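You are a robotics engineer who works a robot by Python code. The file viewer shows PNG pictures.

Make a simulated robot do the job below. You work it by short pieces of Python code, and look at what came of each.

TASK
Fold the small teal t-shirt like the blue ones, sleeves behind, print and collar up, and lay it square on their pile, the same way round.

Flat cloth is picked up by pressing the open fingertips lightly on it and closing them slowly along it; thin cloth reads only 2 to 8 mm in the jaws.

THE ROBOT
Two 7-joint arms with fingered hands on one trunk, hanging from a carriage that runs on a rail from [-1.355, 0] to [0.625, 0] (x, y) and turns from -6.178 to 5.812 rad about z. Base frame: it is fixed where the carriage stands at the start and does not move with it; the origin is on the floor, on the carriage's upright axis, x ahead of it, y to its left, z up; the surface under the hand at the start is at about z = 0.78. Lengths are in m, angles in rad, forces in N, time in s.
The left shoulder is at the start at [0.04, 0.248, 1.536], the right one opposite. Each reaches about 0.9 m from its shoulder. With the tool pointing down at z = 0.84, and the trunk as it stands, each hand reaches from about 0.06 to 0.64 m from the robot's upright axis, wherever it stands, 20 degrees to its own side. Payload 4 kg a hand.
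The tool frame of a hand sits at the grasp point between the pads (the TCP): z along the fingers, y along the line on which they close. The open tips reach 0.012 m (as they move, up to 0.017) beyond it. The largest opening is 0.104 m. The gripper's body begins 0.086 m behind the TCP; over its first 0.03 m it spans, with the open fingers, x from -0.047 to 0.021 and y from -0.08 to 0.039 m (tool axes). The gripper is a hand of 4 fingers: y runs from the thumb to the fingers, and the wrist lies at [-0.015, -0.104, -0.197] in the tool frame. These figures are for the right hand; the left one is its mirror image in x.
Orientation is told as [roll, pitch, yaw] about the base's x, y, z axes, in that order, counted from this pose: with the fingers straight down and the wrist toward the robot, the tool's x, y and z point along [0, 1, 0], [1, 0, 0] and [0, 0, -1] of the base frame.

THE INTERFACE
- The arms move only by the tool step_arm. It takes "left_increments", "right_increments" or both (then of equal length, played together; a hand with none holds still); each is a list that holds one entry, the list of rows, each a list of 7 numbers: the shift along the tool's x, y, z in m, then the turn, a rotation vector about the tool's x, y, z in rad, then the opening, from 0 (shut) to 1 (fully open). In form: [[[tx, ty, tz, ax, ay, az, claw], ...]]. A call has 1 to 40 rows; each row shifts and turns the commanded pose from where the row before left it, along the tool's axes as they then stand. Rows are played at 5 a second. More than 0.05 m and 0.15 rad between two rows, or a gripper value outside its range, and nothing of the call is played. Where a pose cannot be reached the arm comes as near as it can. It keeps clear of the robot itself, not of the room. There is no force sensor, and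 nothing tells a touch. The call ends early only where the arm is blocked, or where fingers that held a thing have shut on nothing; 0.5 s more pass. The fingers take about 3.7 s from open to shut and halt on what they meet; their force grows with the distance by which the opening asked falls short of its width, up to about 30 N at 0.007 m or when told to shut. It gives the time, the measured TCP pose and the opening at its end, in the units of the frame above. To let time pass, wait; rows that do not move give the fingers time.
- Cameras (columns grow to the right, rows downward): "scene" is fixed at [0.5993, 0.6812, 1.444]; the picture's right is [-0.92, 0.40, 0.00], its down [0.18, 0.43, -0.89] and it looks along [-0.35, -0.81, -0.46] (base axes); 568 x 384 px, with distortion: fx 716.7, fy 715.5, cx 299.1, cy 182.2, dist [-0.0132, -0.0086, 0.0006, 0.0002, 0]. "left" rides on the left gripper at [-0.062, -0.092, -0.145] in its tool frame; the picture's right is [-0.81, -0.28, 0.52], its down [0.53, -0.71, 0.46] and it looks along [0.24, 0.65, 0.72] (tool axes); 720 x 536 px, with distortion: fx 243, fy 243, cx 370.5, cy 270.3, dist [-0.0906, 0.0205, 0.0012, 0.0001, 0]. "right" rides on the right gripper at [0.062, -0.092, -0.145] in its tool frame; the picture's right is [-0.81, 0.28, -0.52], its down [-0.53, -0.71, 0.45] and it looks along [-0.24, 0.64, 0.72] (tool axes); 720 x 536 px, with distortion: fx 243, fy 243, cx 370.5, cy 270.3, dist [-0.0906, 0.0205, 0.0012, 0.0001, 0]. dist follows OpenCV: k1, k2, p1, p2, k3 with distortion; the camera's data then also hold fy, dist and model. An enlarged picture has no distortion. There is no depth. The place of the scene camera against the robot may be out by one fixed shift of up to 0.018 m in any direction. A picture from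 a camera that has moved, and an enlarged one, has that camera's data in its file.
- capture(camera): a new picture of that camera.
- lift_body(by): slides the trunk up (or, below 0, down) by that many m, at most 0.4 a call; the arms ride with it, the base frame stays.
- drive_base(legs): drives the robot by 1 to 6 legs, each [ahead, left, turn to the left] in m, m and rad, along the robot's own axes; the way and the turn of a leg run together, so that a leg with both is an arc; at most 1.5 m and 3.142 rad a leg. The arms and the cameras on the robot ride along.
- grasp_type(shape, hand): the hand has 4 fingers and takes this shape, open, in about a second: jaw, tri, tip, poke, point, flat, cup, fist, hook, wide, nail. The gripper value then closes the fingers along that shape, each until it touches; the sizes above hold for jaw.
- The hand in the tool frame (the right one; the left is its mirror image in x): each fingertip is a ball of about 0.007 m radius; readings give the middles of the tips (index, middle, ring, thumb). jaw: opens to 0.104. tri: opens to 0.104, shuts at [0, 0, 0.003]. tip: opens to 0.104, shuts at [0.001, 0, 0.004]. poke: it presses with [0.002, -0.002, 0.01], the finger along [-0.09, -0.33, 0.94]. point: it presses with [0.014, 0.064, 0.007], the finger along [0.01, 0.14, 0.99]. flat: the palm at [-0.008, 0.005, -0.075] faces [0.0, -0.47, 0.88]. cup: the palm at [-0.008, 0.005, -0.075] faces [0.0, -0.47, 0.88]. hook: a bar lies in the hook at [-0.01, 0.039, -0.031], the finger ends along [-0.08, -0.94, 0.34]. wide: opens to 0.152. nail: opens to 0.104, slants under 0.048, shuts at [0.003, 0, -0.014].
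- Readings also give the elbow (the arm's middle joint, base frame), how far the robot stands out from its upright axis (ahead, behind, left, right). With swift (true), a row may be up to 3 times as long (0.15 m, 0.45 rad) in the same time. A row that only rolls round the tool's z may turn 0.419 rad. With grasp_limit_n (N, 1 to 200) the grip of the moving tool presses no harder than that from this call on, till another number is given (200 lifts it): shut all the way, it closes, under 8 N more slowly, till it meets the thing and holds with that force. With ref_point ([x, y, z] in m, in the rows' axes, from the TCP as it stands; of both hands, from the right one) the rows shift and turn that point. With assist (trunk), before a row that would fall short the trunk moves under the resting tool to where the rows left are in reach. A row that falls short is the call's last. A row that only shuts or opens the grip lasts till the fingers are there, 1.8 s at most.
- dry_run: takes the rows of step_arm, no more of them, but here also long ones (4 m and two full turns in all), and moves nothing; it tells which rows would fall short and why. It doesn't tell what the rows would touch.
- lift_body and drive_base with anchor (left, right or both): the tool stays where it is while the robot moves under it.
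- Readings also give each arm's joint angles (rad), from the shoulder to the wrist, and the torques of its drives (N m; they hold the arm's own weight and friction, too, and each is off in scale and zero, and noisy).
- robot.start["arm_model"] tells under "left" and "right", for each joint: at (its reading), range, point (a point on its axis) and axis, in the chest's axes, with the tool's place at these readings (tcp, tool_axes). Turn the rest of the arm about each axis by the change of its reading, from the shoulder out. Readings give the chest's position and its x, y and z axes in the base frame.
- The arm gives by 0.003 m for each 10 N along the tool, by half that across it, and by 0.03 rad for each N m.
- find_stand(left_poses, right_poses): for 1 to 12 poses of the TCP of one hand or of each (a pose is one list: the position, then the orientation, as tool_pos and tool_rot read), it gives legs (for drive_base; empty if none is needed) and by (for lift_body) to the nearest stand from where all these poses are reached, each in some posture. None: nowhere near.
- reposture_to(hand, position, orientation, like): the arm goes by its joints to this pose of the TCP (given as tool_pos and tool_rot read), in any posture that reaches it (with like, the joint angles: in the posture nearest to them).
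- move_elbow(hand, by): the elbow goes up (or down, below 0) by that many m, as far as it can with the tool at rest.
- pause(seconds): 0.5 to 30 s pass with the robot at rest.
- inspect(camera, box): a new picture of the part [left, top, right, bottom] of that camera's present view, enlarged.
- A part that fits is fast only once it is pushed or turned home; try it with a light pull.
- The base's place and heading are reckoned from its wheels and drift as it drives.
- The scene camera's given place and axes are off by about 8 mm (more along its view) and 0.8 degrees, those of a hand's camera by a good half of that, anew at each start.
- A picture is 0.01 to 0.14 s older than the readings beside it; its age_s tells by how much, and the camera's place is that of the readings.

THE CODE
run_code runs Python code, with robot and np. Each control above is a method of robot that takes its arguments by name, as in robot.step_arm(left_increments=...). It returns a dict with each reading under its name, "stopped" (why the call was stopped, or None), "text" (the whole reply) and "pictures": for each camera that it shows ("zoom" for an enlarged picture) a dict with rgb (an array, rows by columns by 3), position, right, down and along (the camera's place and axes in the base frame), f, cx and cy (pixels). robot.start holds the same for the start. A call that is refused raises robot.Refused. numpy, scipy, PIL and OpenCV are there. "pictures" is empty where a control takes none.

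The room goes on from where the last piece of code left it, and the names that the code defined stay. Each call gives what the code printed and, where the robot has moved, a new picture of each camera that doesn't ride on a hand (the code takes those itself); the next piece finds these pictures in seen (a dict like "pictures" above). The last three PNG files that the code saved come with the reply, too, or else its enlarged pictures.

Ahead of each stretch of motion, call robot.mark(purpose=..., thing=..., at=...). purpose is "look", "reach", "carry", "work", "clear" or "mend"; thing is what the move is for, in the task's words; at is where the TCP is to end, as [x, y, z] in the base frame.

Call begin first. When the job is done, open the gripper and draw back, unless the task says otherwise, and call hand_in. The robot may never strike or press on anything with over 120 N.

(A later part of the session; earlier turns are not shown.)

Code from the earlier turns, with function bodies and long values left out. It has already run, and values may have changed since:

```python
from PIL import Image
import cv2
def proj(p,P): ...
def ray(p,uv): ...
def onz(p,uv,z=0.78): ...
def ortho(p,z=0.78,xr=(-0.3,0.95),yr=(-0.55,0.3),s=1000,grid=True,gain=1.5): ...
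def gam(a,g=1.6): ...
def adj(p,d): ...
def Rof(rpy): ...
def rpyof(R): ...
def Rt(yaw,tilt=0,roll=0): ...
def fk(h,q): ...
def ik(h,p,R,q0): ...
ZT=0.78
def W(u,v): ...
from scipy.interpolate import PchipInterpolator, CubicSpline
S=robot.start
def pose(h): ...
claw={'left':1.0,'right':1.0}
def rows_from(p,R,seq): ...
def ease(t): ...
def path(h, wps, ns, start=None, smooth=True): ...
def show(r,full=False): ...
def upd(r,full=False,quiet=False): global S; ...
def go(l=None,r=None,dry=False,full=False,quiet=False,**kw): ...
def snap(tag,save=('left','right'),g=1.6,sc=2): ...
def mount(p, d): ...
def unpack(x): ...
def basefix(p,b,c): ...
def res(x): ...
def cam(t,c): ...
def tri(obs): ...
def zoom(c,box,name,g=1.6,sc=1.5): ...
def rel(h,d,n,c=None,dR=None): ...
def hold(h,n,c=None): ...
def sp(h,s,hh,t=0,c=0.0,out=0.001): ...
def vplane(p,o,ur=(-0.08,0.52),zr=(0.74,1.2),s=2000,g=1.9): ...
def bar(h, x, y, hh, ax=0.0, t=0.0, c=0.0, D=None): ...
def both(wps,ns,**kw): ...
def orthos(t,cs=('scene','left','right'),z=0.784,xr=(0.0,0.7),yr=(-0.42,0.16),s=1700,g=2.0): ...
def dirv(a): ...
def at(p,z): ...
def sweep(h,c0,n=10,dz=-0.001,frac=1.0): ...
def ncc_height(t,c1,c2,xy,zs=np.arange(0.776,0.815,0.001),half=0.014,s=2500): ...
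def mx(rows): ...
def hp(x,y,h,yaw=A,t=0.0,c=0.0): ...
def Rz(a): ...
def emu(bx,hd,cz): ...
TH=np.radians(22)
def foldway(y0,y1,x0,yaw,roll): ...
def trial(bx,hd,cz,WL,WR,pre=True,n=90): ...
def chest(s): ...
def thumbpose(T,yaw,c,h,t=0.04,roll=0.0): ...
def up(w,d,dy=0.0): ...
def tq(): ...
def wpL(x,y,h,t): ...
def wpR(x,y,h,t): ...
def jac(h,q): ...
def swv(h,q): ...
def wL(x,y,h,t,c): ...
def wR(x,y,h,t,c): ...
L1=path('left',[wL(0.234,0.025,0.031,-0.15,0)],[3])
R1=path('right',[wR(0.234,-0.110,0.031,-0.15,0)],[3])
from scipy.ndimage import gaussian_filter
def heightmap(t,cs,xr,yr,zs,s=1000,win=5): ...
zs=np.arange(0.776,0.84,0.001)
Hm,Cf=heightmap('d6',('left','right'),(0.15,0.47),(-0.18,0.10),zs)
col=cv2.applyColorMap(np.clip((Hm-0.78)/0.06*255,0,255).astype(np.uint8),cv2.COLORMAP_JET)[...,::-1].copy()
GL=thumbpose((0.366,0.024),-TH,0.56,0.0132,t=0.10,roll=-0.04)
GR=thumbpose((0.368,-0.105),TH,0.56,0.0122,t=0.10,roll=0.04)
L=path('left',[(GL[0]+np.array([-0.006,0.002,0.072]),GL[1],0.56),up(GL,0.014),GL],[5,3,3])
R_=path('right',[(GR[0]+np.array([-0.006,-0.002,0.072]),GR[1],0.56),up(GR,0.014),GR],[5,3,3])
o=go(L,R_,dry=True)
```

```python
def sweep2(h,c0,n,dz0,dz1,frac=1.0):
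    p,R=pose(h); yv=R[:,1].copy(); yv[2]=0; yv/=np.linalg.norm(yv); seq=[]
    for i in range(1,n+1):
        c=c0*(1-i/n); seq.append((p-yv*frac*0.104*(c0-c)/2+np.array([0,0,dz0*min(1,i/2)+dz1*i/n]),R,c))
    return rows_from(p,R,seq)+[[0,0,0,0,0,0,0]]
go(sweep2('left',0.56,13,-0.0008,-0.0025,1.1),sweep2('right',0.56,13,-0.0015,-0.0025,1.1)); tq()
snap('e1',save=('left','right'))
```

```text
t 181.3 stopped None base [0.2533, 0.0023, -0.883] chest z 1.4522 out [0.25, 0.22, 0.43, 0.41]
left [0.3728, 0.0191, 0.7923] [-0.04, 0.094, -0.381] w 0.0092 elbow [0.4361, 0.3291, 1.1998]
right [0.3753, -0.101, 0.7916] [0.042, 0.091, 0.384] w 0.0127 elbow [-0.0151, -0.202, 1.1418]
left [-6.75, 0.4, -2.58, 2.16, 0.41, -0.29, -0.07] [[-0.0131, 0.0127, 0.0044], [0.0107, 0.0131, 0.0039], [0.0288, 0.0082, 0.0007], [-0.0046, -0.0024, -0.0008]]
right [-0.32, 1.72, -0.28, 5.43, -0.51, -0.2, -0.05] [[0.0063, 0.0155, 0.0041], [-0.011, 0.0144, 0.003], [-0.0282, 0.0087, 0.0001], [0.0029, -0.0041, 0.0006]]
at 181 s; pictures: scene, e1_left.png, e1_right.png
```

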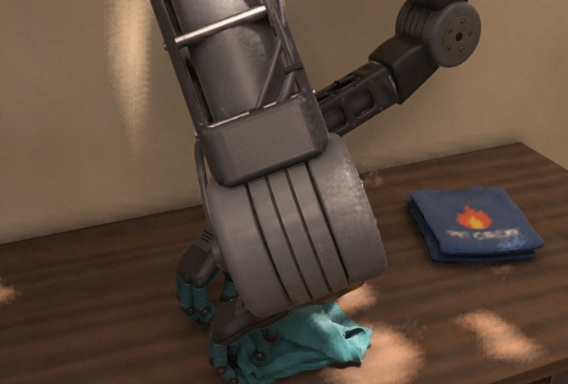

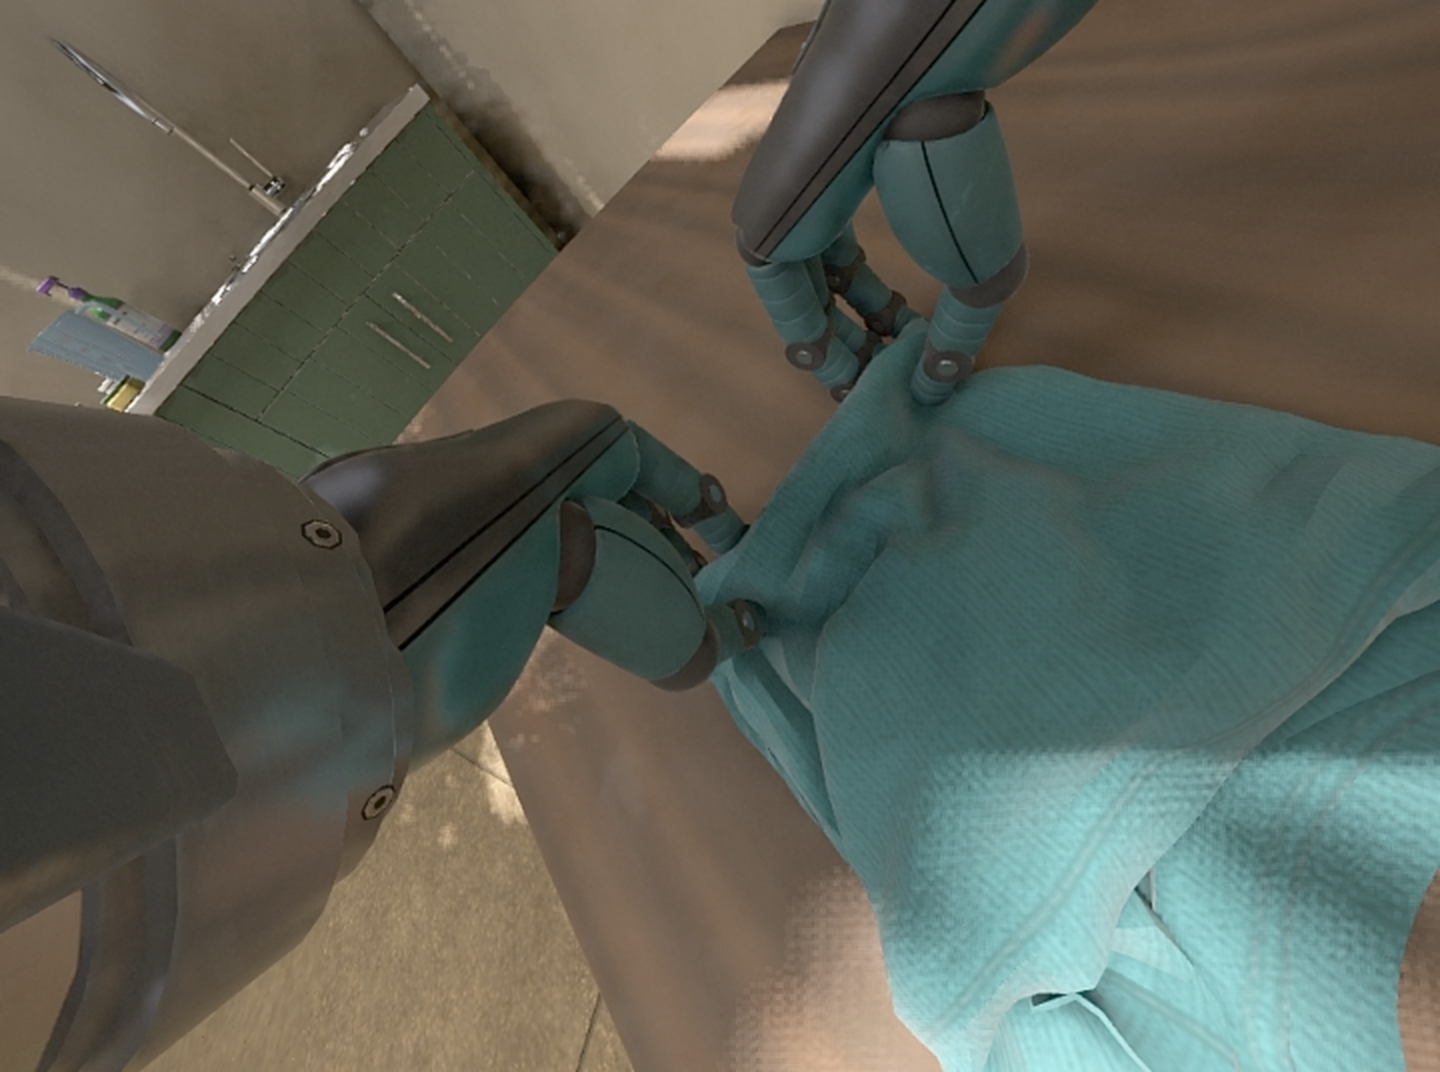

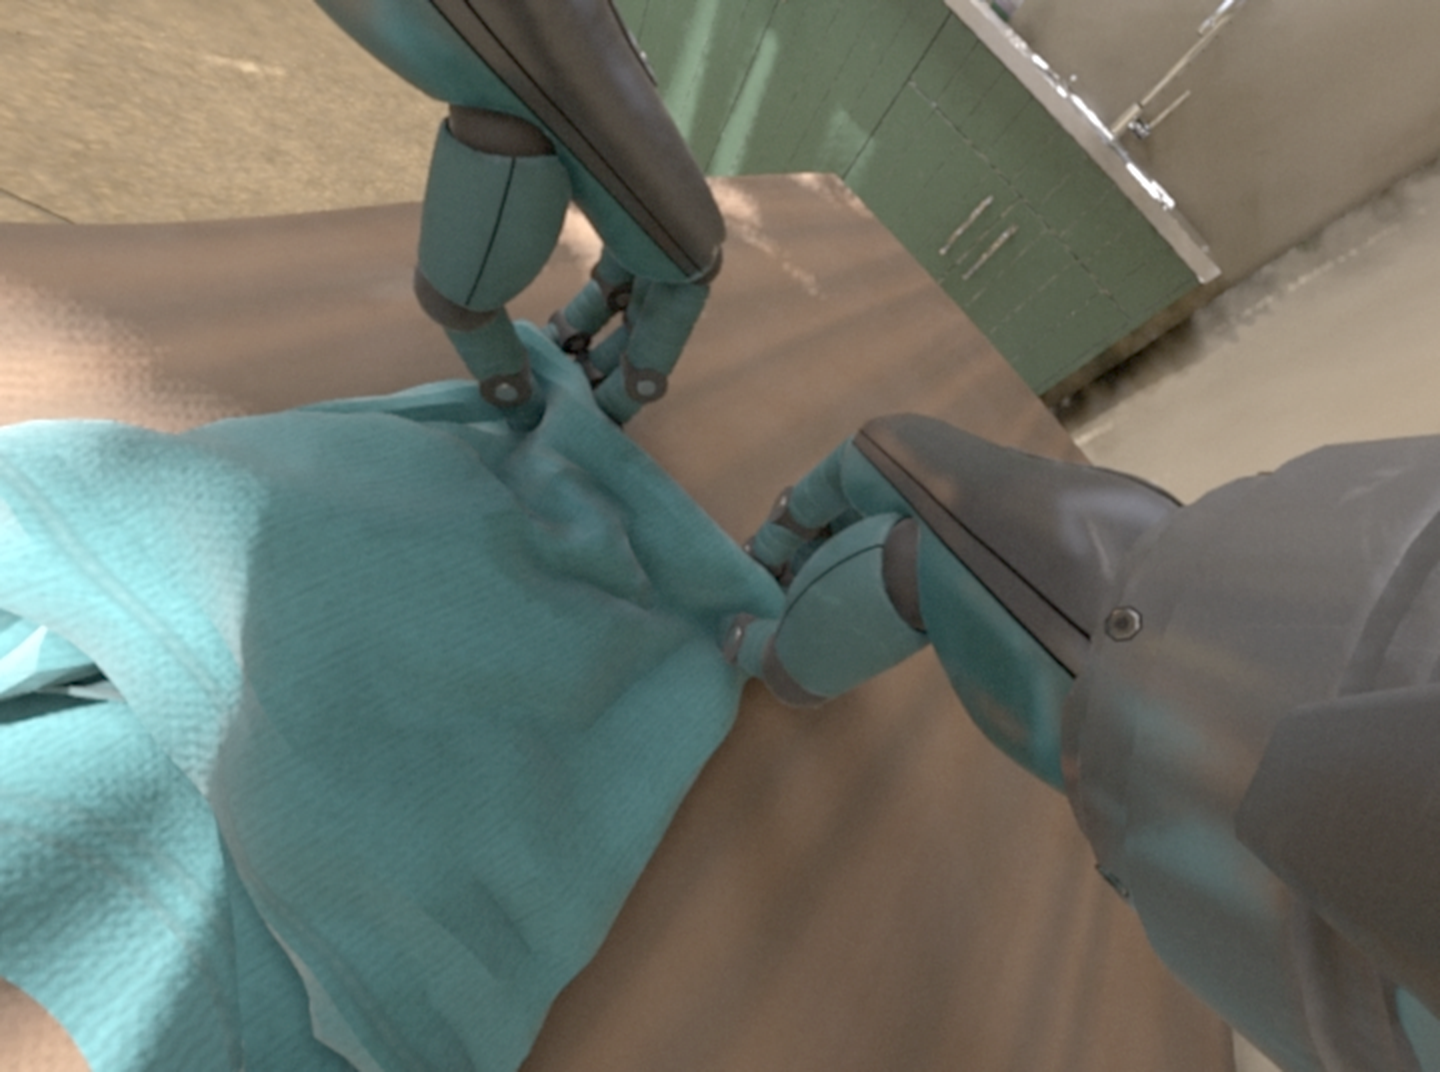

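```python
robot.mark(purpose="carry", thing="folded teal t-shirt, to the blue pile", at=[-0.02,-0.11,0.84])
L=path('left',[wL(0.373,0.020,0.05,0.07,0),wL(0.368,0.021,0.125,0.03,0)],[4,5])
R_=path('right',[wR(0.375,-0.102,0.05,0.07,0),wR(0.370,-0.103,0.125,0.03,0)],[4,5])
o=go(L,R_,dry=True)
if 'every row is in reach' in o['text']:
    go(L,R_); snap('e2',save=('left','right'))
```

```text
every row is in reach
left fingertips at the last pose, as now bent (base frame): [[0.373, 0.007, 0.898], [0.383, 0.029, 0.897], [0.384, 0.046, 0.9], [0.362, 0.02, 0.903]]
right fingertips at the last pose, as now bent (base frame): [[0.38, -0.092, 0.897], [0.385, -0.109, 0.898], [0.387, -0.126, 0.9], [0.363, -0.102, 0.902]]
t 183.7 stopped None base [0.2533, 0.0023, -0.883] chest z 1.4517 out [0.25, 0.25, 0.45, 0.45]
left [0.3668, 0.023, 0.9028] [-0.042, 0.04, -0.391] w 0.0085 elbow [0.436, 0.3701, 1.239]
right [0.3672, -0.1028, 0.9021] [0.038, 0.044, 0.386] w 0.0069 elbow [-0.0579, -0.2081, 1.1589]
at 185 s; pictures: scene, e2_left.png, e2_right.png
```

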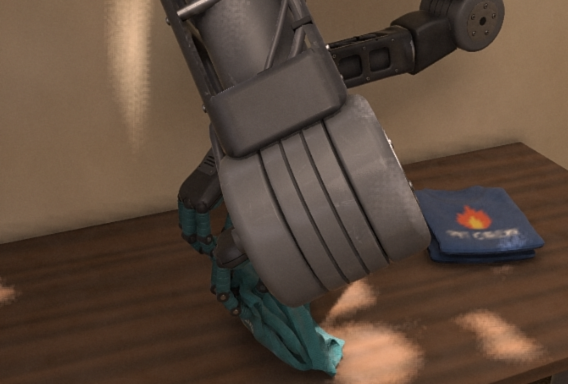

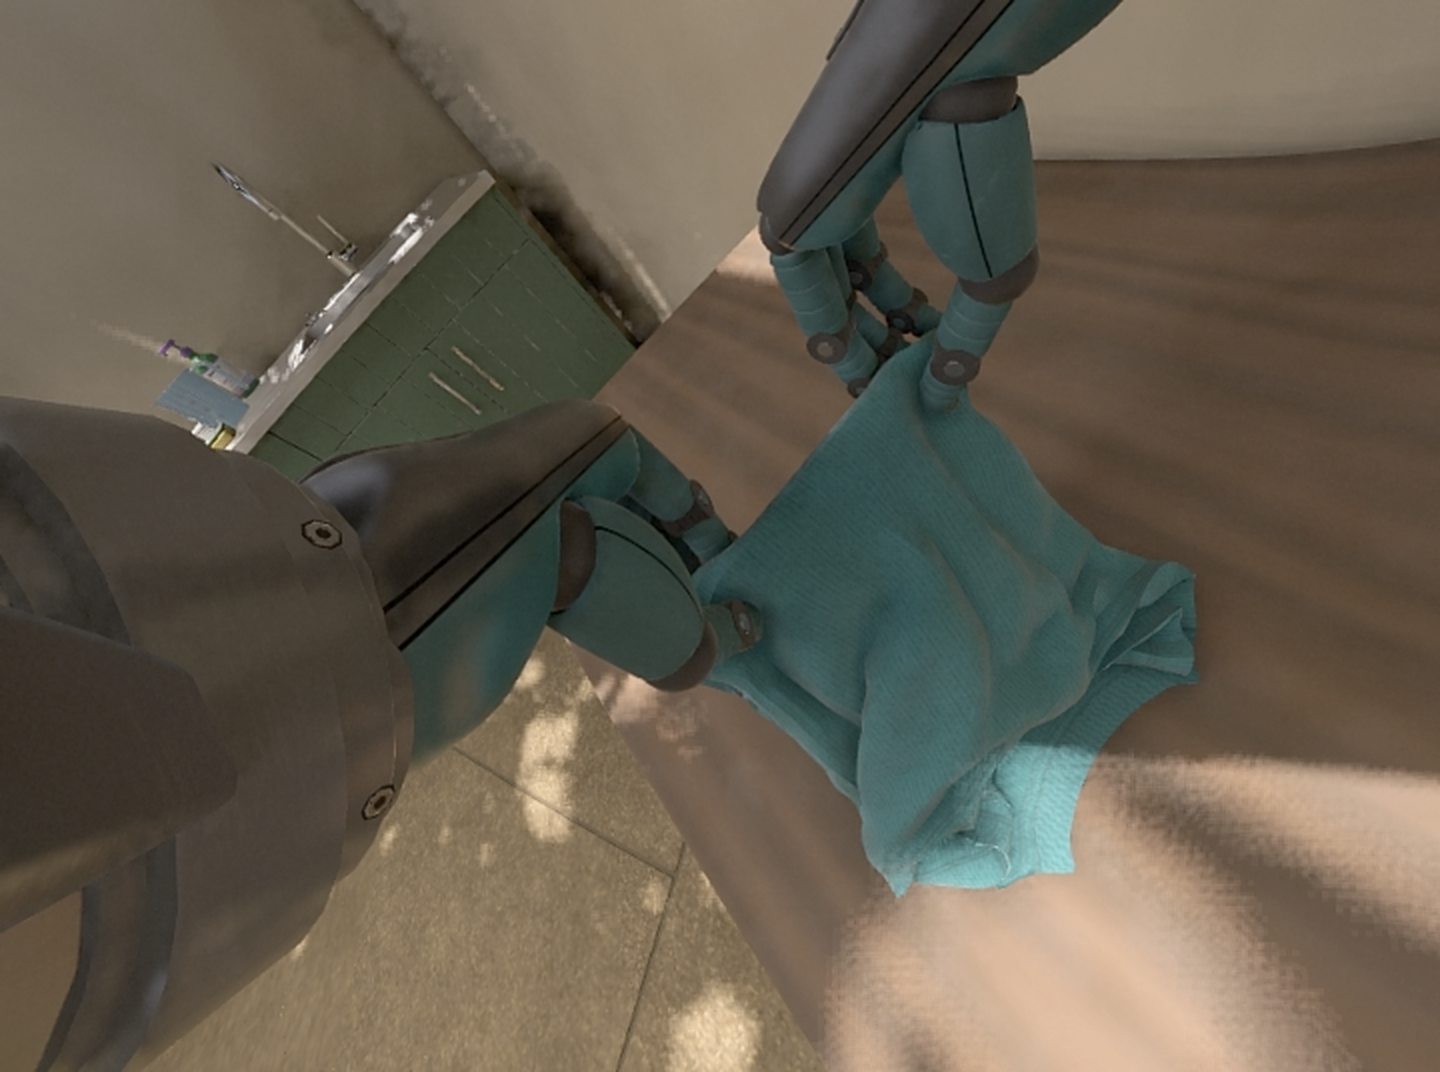

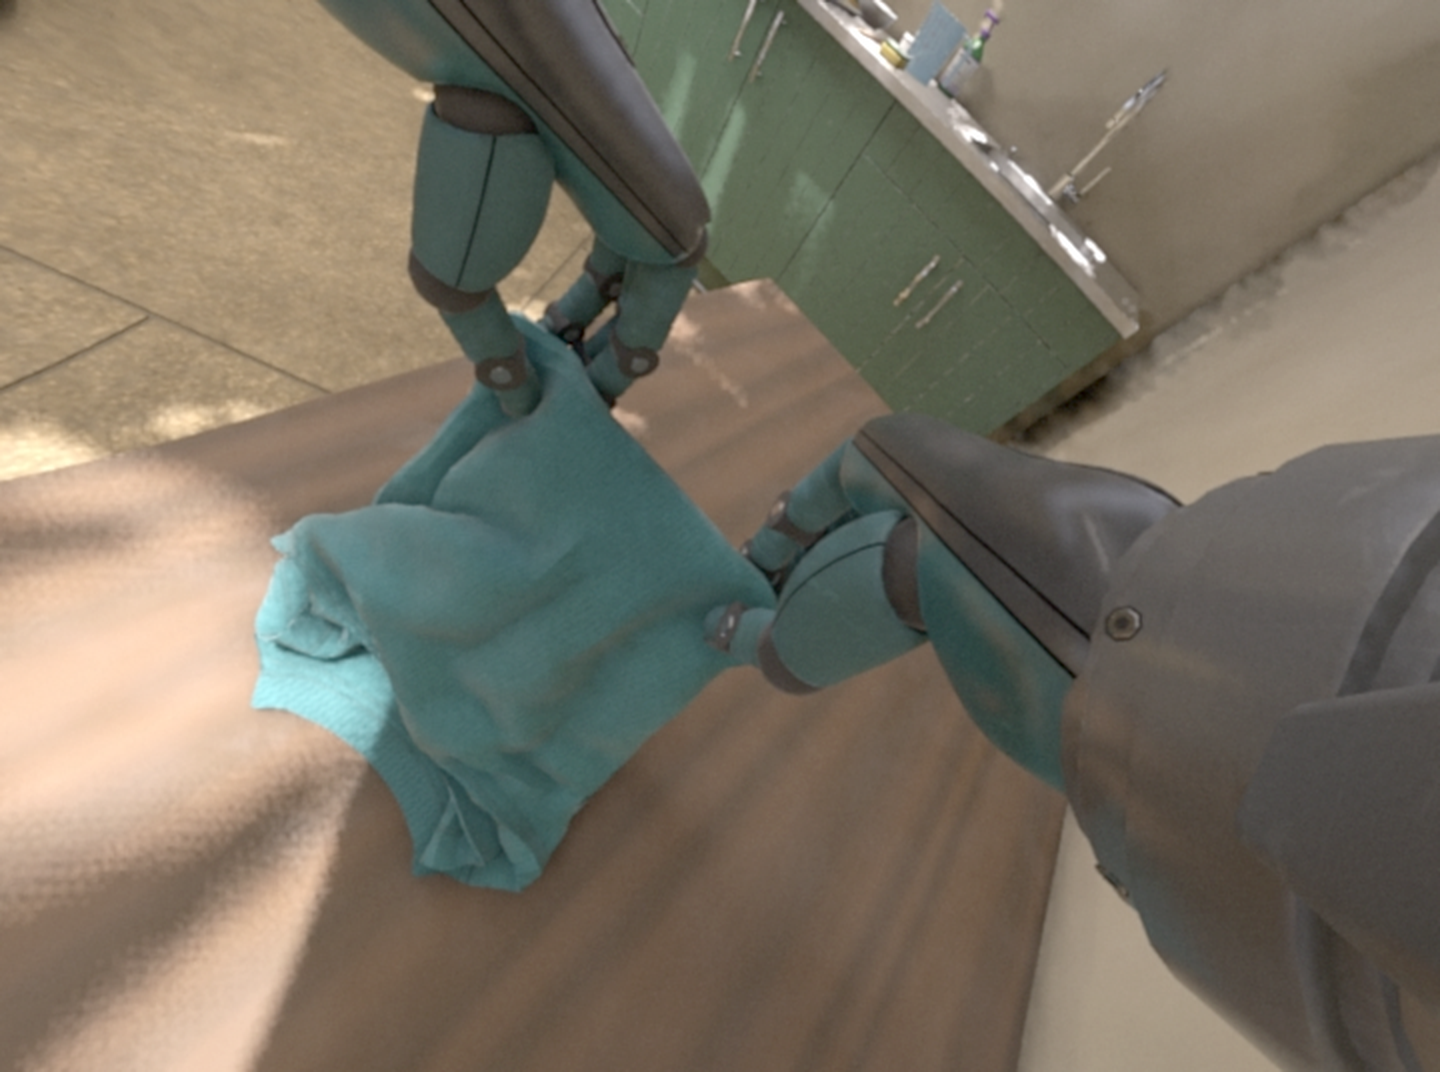

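```python
PA=np.radians(-106); PO=np.array([-0.074,-0.070])
def pair(s,h,t,lat=0.0,ang=None,c=0.0,sep=0.126,O=None):
    ang=PA if ang is None else ang; O=PO if O is None else O
    a=np.array([np.cos(PA),np.sin(PA)]); l=np.array([-np.sin(PA),np.cos(PA)])
    m=O+a*s+l*lat; l2=np.array([-np.sin(ang),np.cos(ang)])
    pl=m+l2*sep/2; pr=m-l2*sep/2
    return (np.array([*pl,ZT+h]),Rt(ang-TH,t,-0.04),c),(np.array([*pr,ZT+h]),Rt(ang+TH,t,0.04),c)
lay=[(0.15,0.262,0,0.03,np.radians(-80)),(0.27,0.255,0,0,None),(0.24,0.215,0,0,None),(0.19,0.18,-0.1,0,None),(0.13,0.135,-0.2,0,None),(0.075,0.095,-0.3,0,None),(0.03,0.06,-0.35,0,None)]
W=[pair(*x) for x in lay]
for st in [(-0.055,-106,1.592),(-0.055,-106,1.57),(-0.055,-100,1.592),(-0.055,-90,1.592)]:
    trial(*st,[w[0] for w in W],[w[1] for w in W],pre=False,n=150)
```

```text
(-0.055, -106, 1.592) every row is in reach
(-0.055, -106, 1.57) every row is in reach
(-0.055, -100, 1.592) every row is in reach
(-0.055, -90, 1.592) every row is in reach
at 187 s; pictures: scene
```

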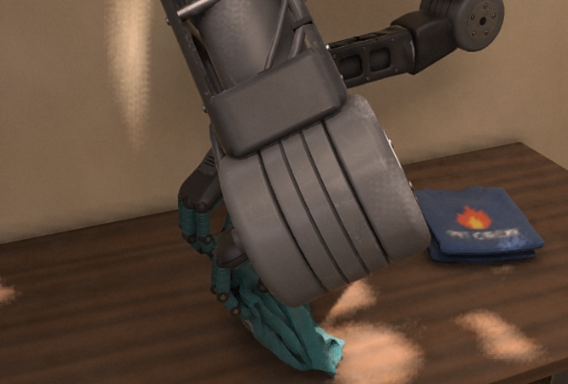

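```python
upd(robot.lift_body(by=0.135))
snap('e3',save=('left','right'))
z=zoom('scene',[150,130,400,384],'z_hang',g=2.0,sc=1.4)
```

```text
t 189.0 stopped None base [0.2533, 0.0023, -0.883] chest z 1.5868 out [0.25, 0.25, 0.45, 0.45]
left [0.3662, 0.0227, 1.0375] [-0.044, 0.04, -0.389] w 0.0085 elbow [0.4391, 0.369, 1.3719]
right [0.3671, -0.1023, 1.0362] [0.038, 0.044, 0.387] w 0.004 elbow [-0.0579, -0.2089, 1.2939]
at 192 s; pictures: scene, e3_left.png, e3_right.png, z_hang.png
```

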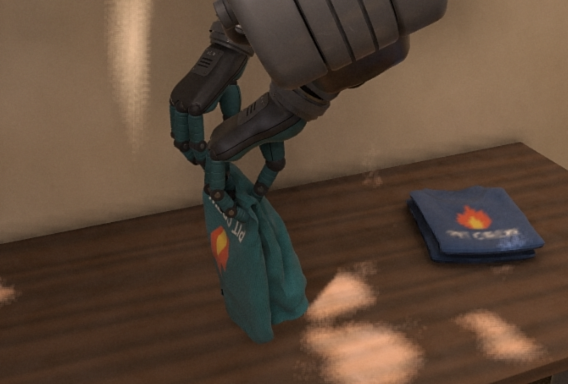

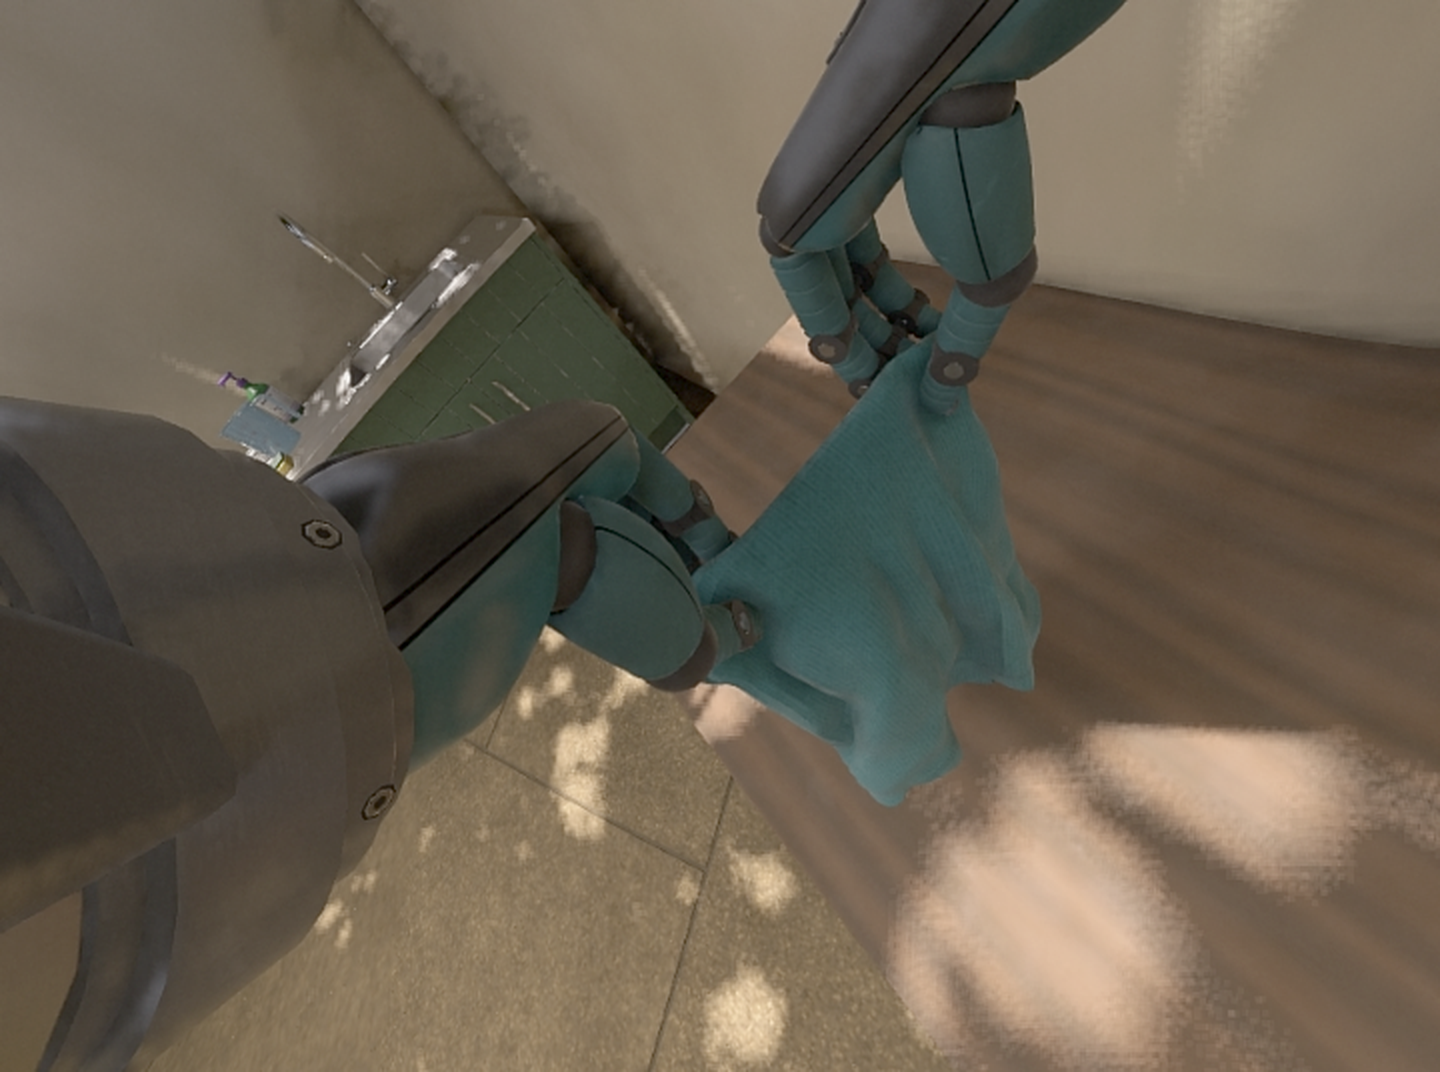

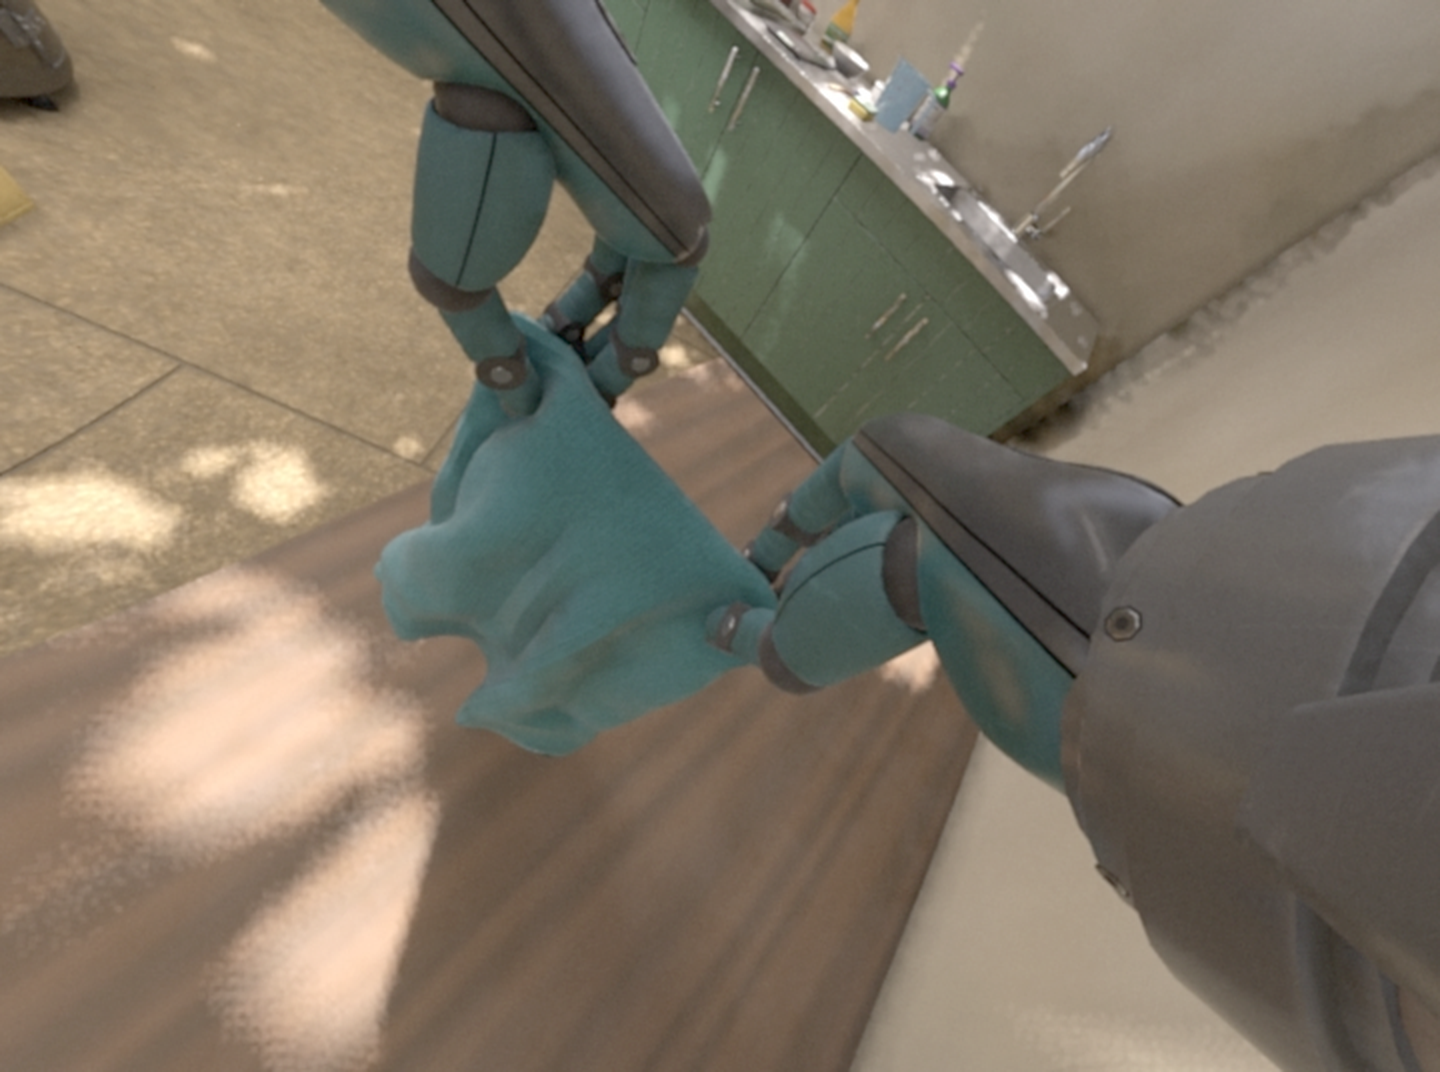

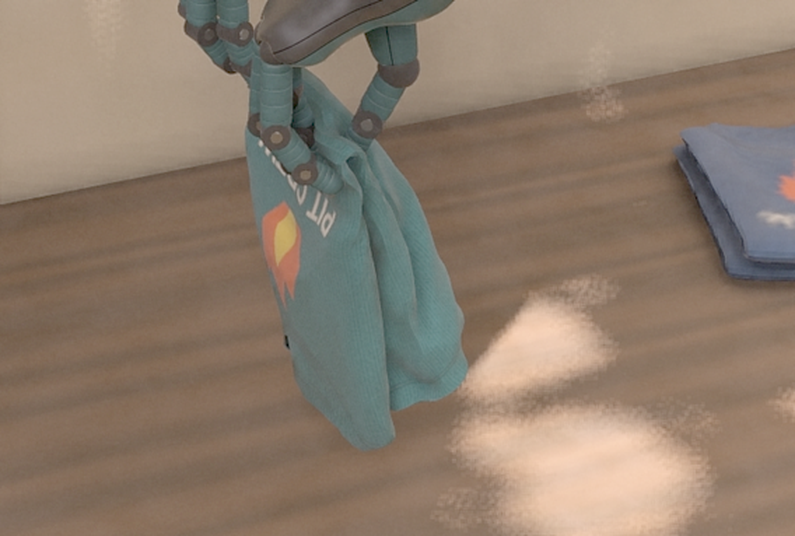

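```python
b=S['robot x, y, heading']; dx=-0.054-b[0]-0.008
legs=[[float(dx*np.cos(b[2])),float(-dx*np.sin(b[2])),0.0],[0.0,0.0,float(PA-b[2])]]
upd(robot.drive_base(legs=legs))
snap('e4',save=('left','right'))
```

```text
t 199.7 stopped None base [-0.0634, 0.0022, -1.885] chest z 1.5869 out [0.25, 0.25, 0.45, 0.45]
left [0.0183, -0.0841, 1.0378] [-0.042, 0.042, -1.384] w 0.0084 elbow [0.3481, 0.0432, 1.372]
right [-0.0866, -0.1534, 1.0366] [0.038, 0.044, -0.607] w 0.0039 elbow [-0.4071, 0.145, 1.2939]
at 200 s; pictures: scene, e4_left.png, e4_right.png
```

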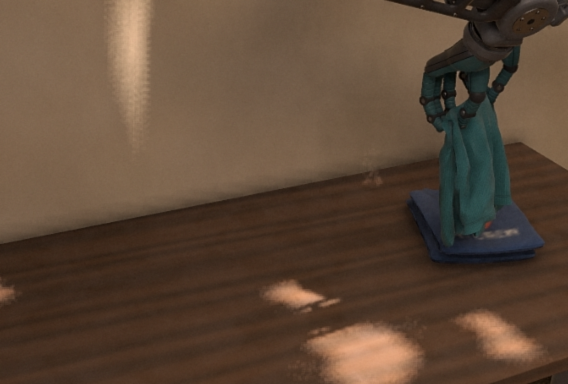

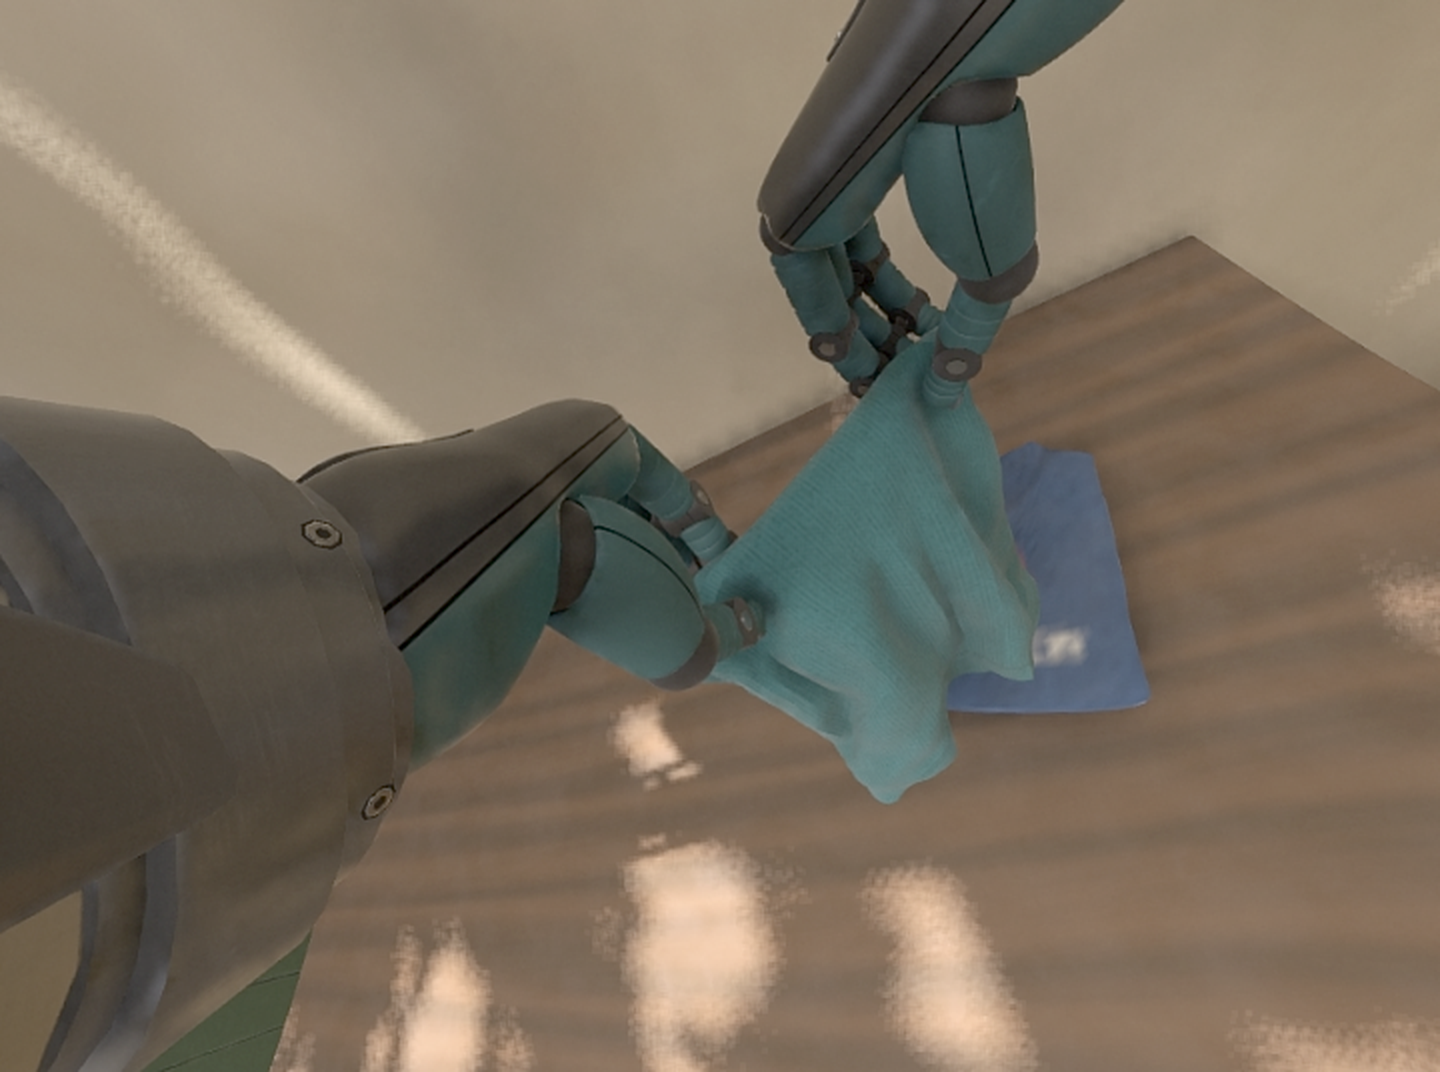

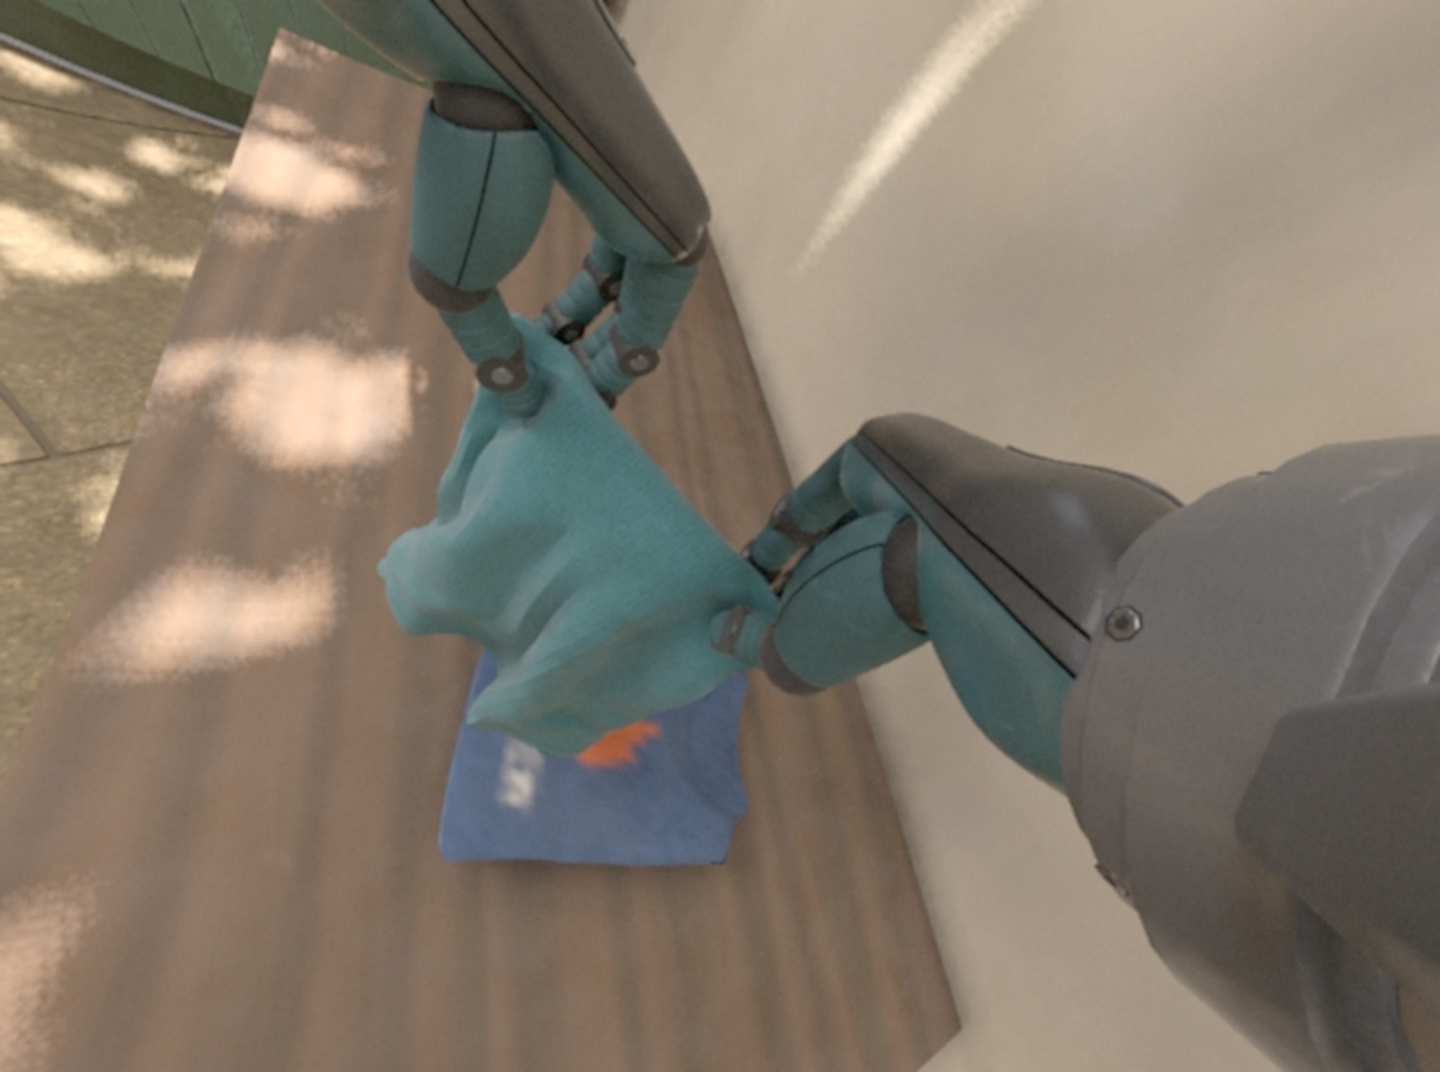

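```python
def pilegrid(t,c,z=0.808,s=2600,xr=(-0.28,0.08),yr=(-0.38,0.04),g=1.8,name=None):
    im=ortho(cam(t,c),z=z,xr=xr,yr=yr,s=s,gain=g)
    a=np.array([np.cos(PA),np.sin(PA)]); l=np.array([-np.sin(PA),np.cos(PA)])
    P=[PO+l*0.089,PO+l*0.089+a*0.21,PO-l*0.089+a*0.21,PO-l*0.089]
    cv2.polylines(im,[np.array([[(p[0]-xr[0])*s,(yr[1]-p[1])*s] for p in P]).astype(np.int32)],True,(255,0,0),1)
    Image.fromarray(im).save(name or f'p_{t}_{c}.png')
pilegrid('e4','left'); pilegrid('e4','right'); pilegrid('c2','scene')
```

```text
at 200 s; pictures: p_e4_left.png, p_e4_right.png, p_c2_scene.png
```

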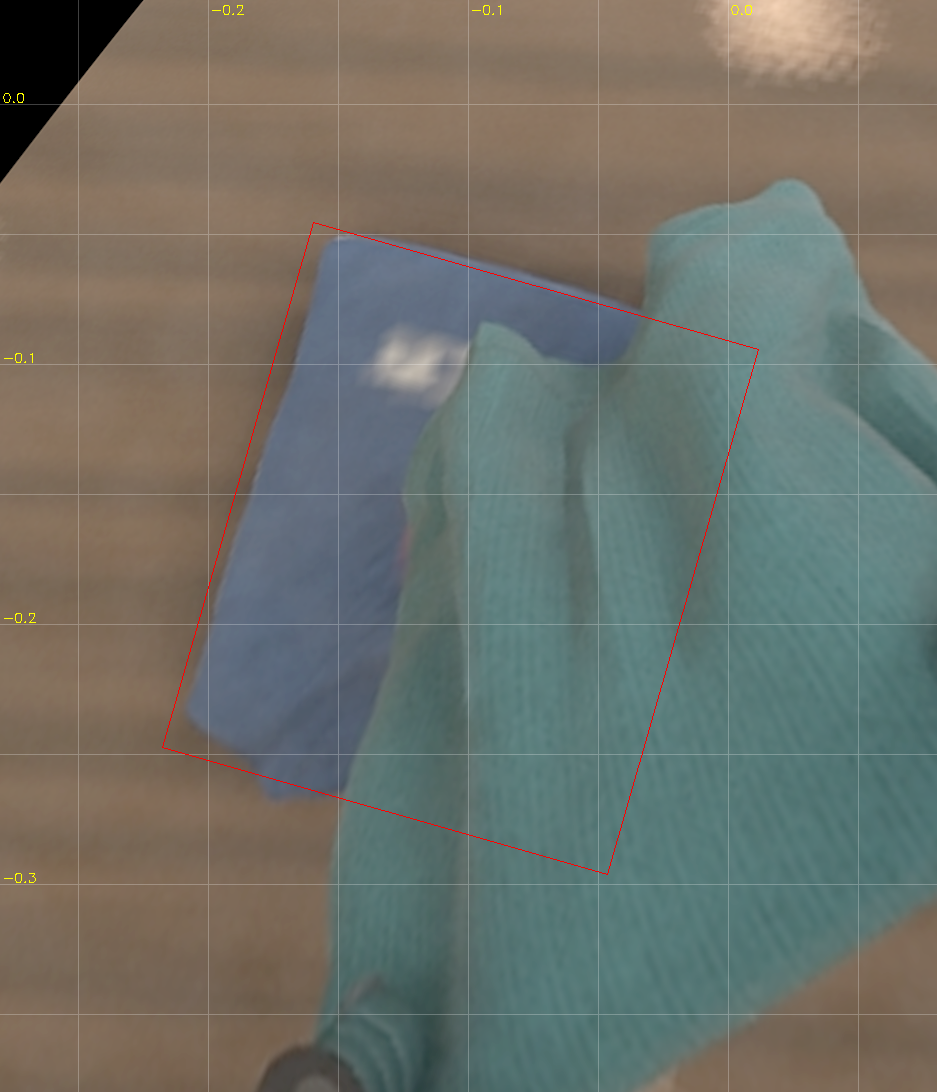

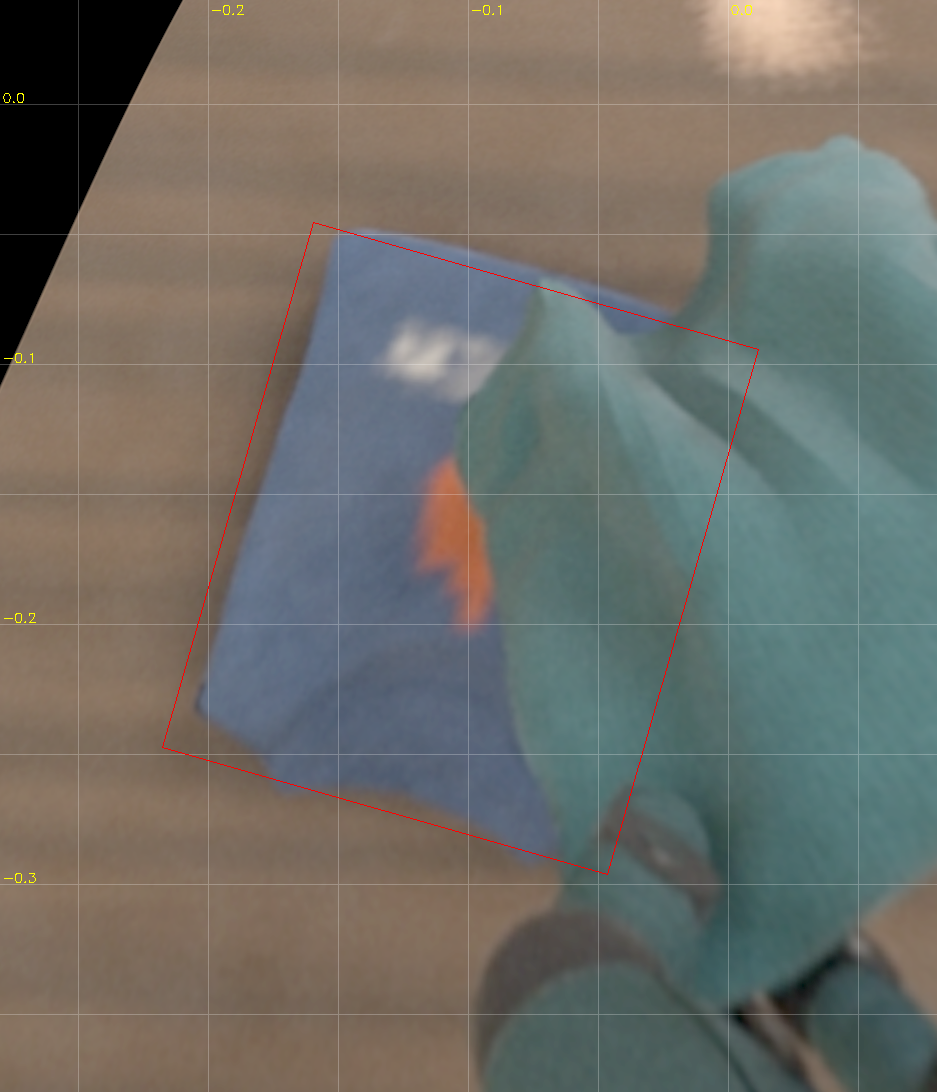

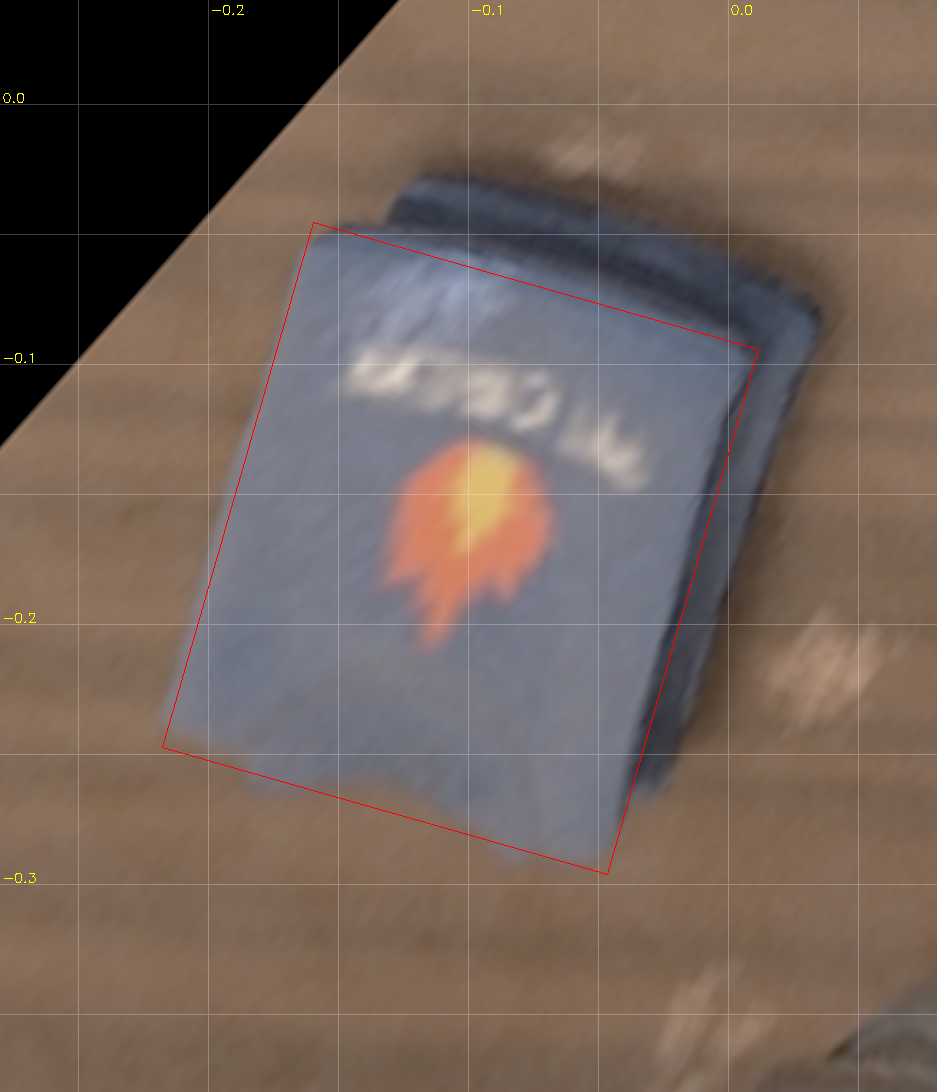

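```python
PO=np.array([-0.068,-0.069])
def pstate():
    pl,Rl=pose('left'); pr,Rr=pose('right'); m=(pl+pr)/2
    a=np.array([np.cos(PA),np.sin(PA)]); l=np.array([-np.sin(PA),np.cos(PA)])
    d=pl-pr
    return np.array([(m[:2]-PO)@a,m[2]-ZT,(S['left_tool_rot'][1]+S['right_tool_rot'][1])/2,(m[:2]-PO)@l,np.arctan2(d[1],d[0])-np.pi/2,claw['left'],np.hypot(d[0],d[1])])
def ppath(keys,ns):
    # keys: (s,h,tilt,lat,ang,claw,sep)
    Y=np.array([pstate()]+[list(k) for k in keys]); T=np.r_[0,np.cumsum(ns)]
    Z=PchipInterpolator(np.r_[-1,T,T[-1]+1],np.vstack([Y[0],Y,Y[-1]]))(np.arange(1,T[-1]+1))
    W=[pair(*z) for z in Z]
    return rows_from(*pose('left'),[w[0] for w in W]),rows_from(*pose('right'),[w[1] for w in W])
print(pstate())
L,R_=ppath([(0.262,0.257,0.0,0.0,PA,0,0.126)],[16])
print(mx(L),mx(R_))
o=go(L,R_,dry=True)
if 'every row is in reach' in o['text']:
    go(L,R_); snap('e5',save=())
    pilegrid('e5','left'); pilegrid('e5','right')
    z=zoom('scene',[340,20,568,280],'z_hang',g=2.0,sc=1.5)
```

```text
[ 0.03849244  0.2572      0.043       0.04625167 -0.98698518  0.
  0.1257239 ]
(np.float64(0.026), np.float64(0.081)) (np.float64(0.018), np.float64(0.081))
every row is in reach
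left fingertips at the last pose, as now bent (base frame): [[-0.093, -0.346, 1.033], [-0.078, -0.354, 1.032], [-0.061, -0.36, 1.036], [-0.081, -0.334, 1.038]]
right fingertips at the last pose, as now bent (base frame): [[-0.193, -0.319, 1.032], [-0.211, -0.314, 1.033], [-0.228, -0.31, 1.036], [-0.196, -0.3, 1.036]]
t 203.2 stopped None base [-0.0634, 0.0022, -1.885] chest z 1.5867 out [0.39, 0.11, 0.5, 0.38]
left [-0.0802, -0.3375, 1.0368] [-0.039, 0.0, -2.231] w 0.0083 elbow [0.3301, -0.1692, 1.314]
right [-0.2002, -0.3033, 1.0366] [0.042, 0.002, -1.465] w 0.0039 elbow [-0.3409, 0.131, 1.2759]
at 204 s; pictures: scene, p_e5_left.png, p_e5_right.png, z_hang.png
```

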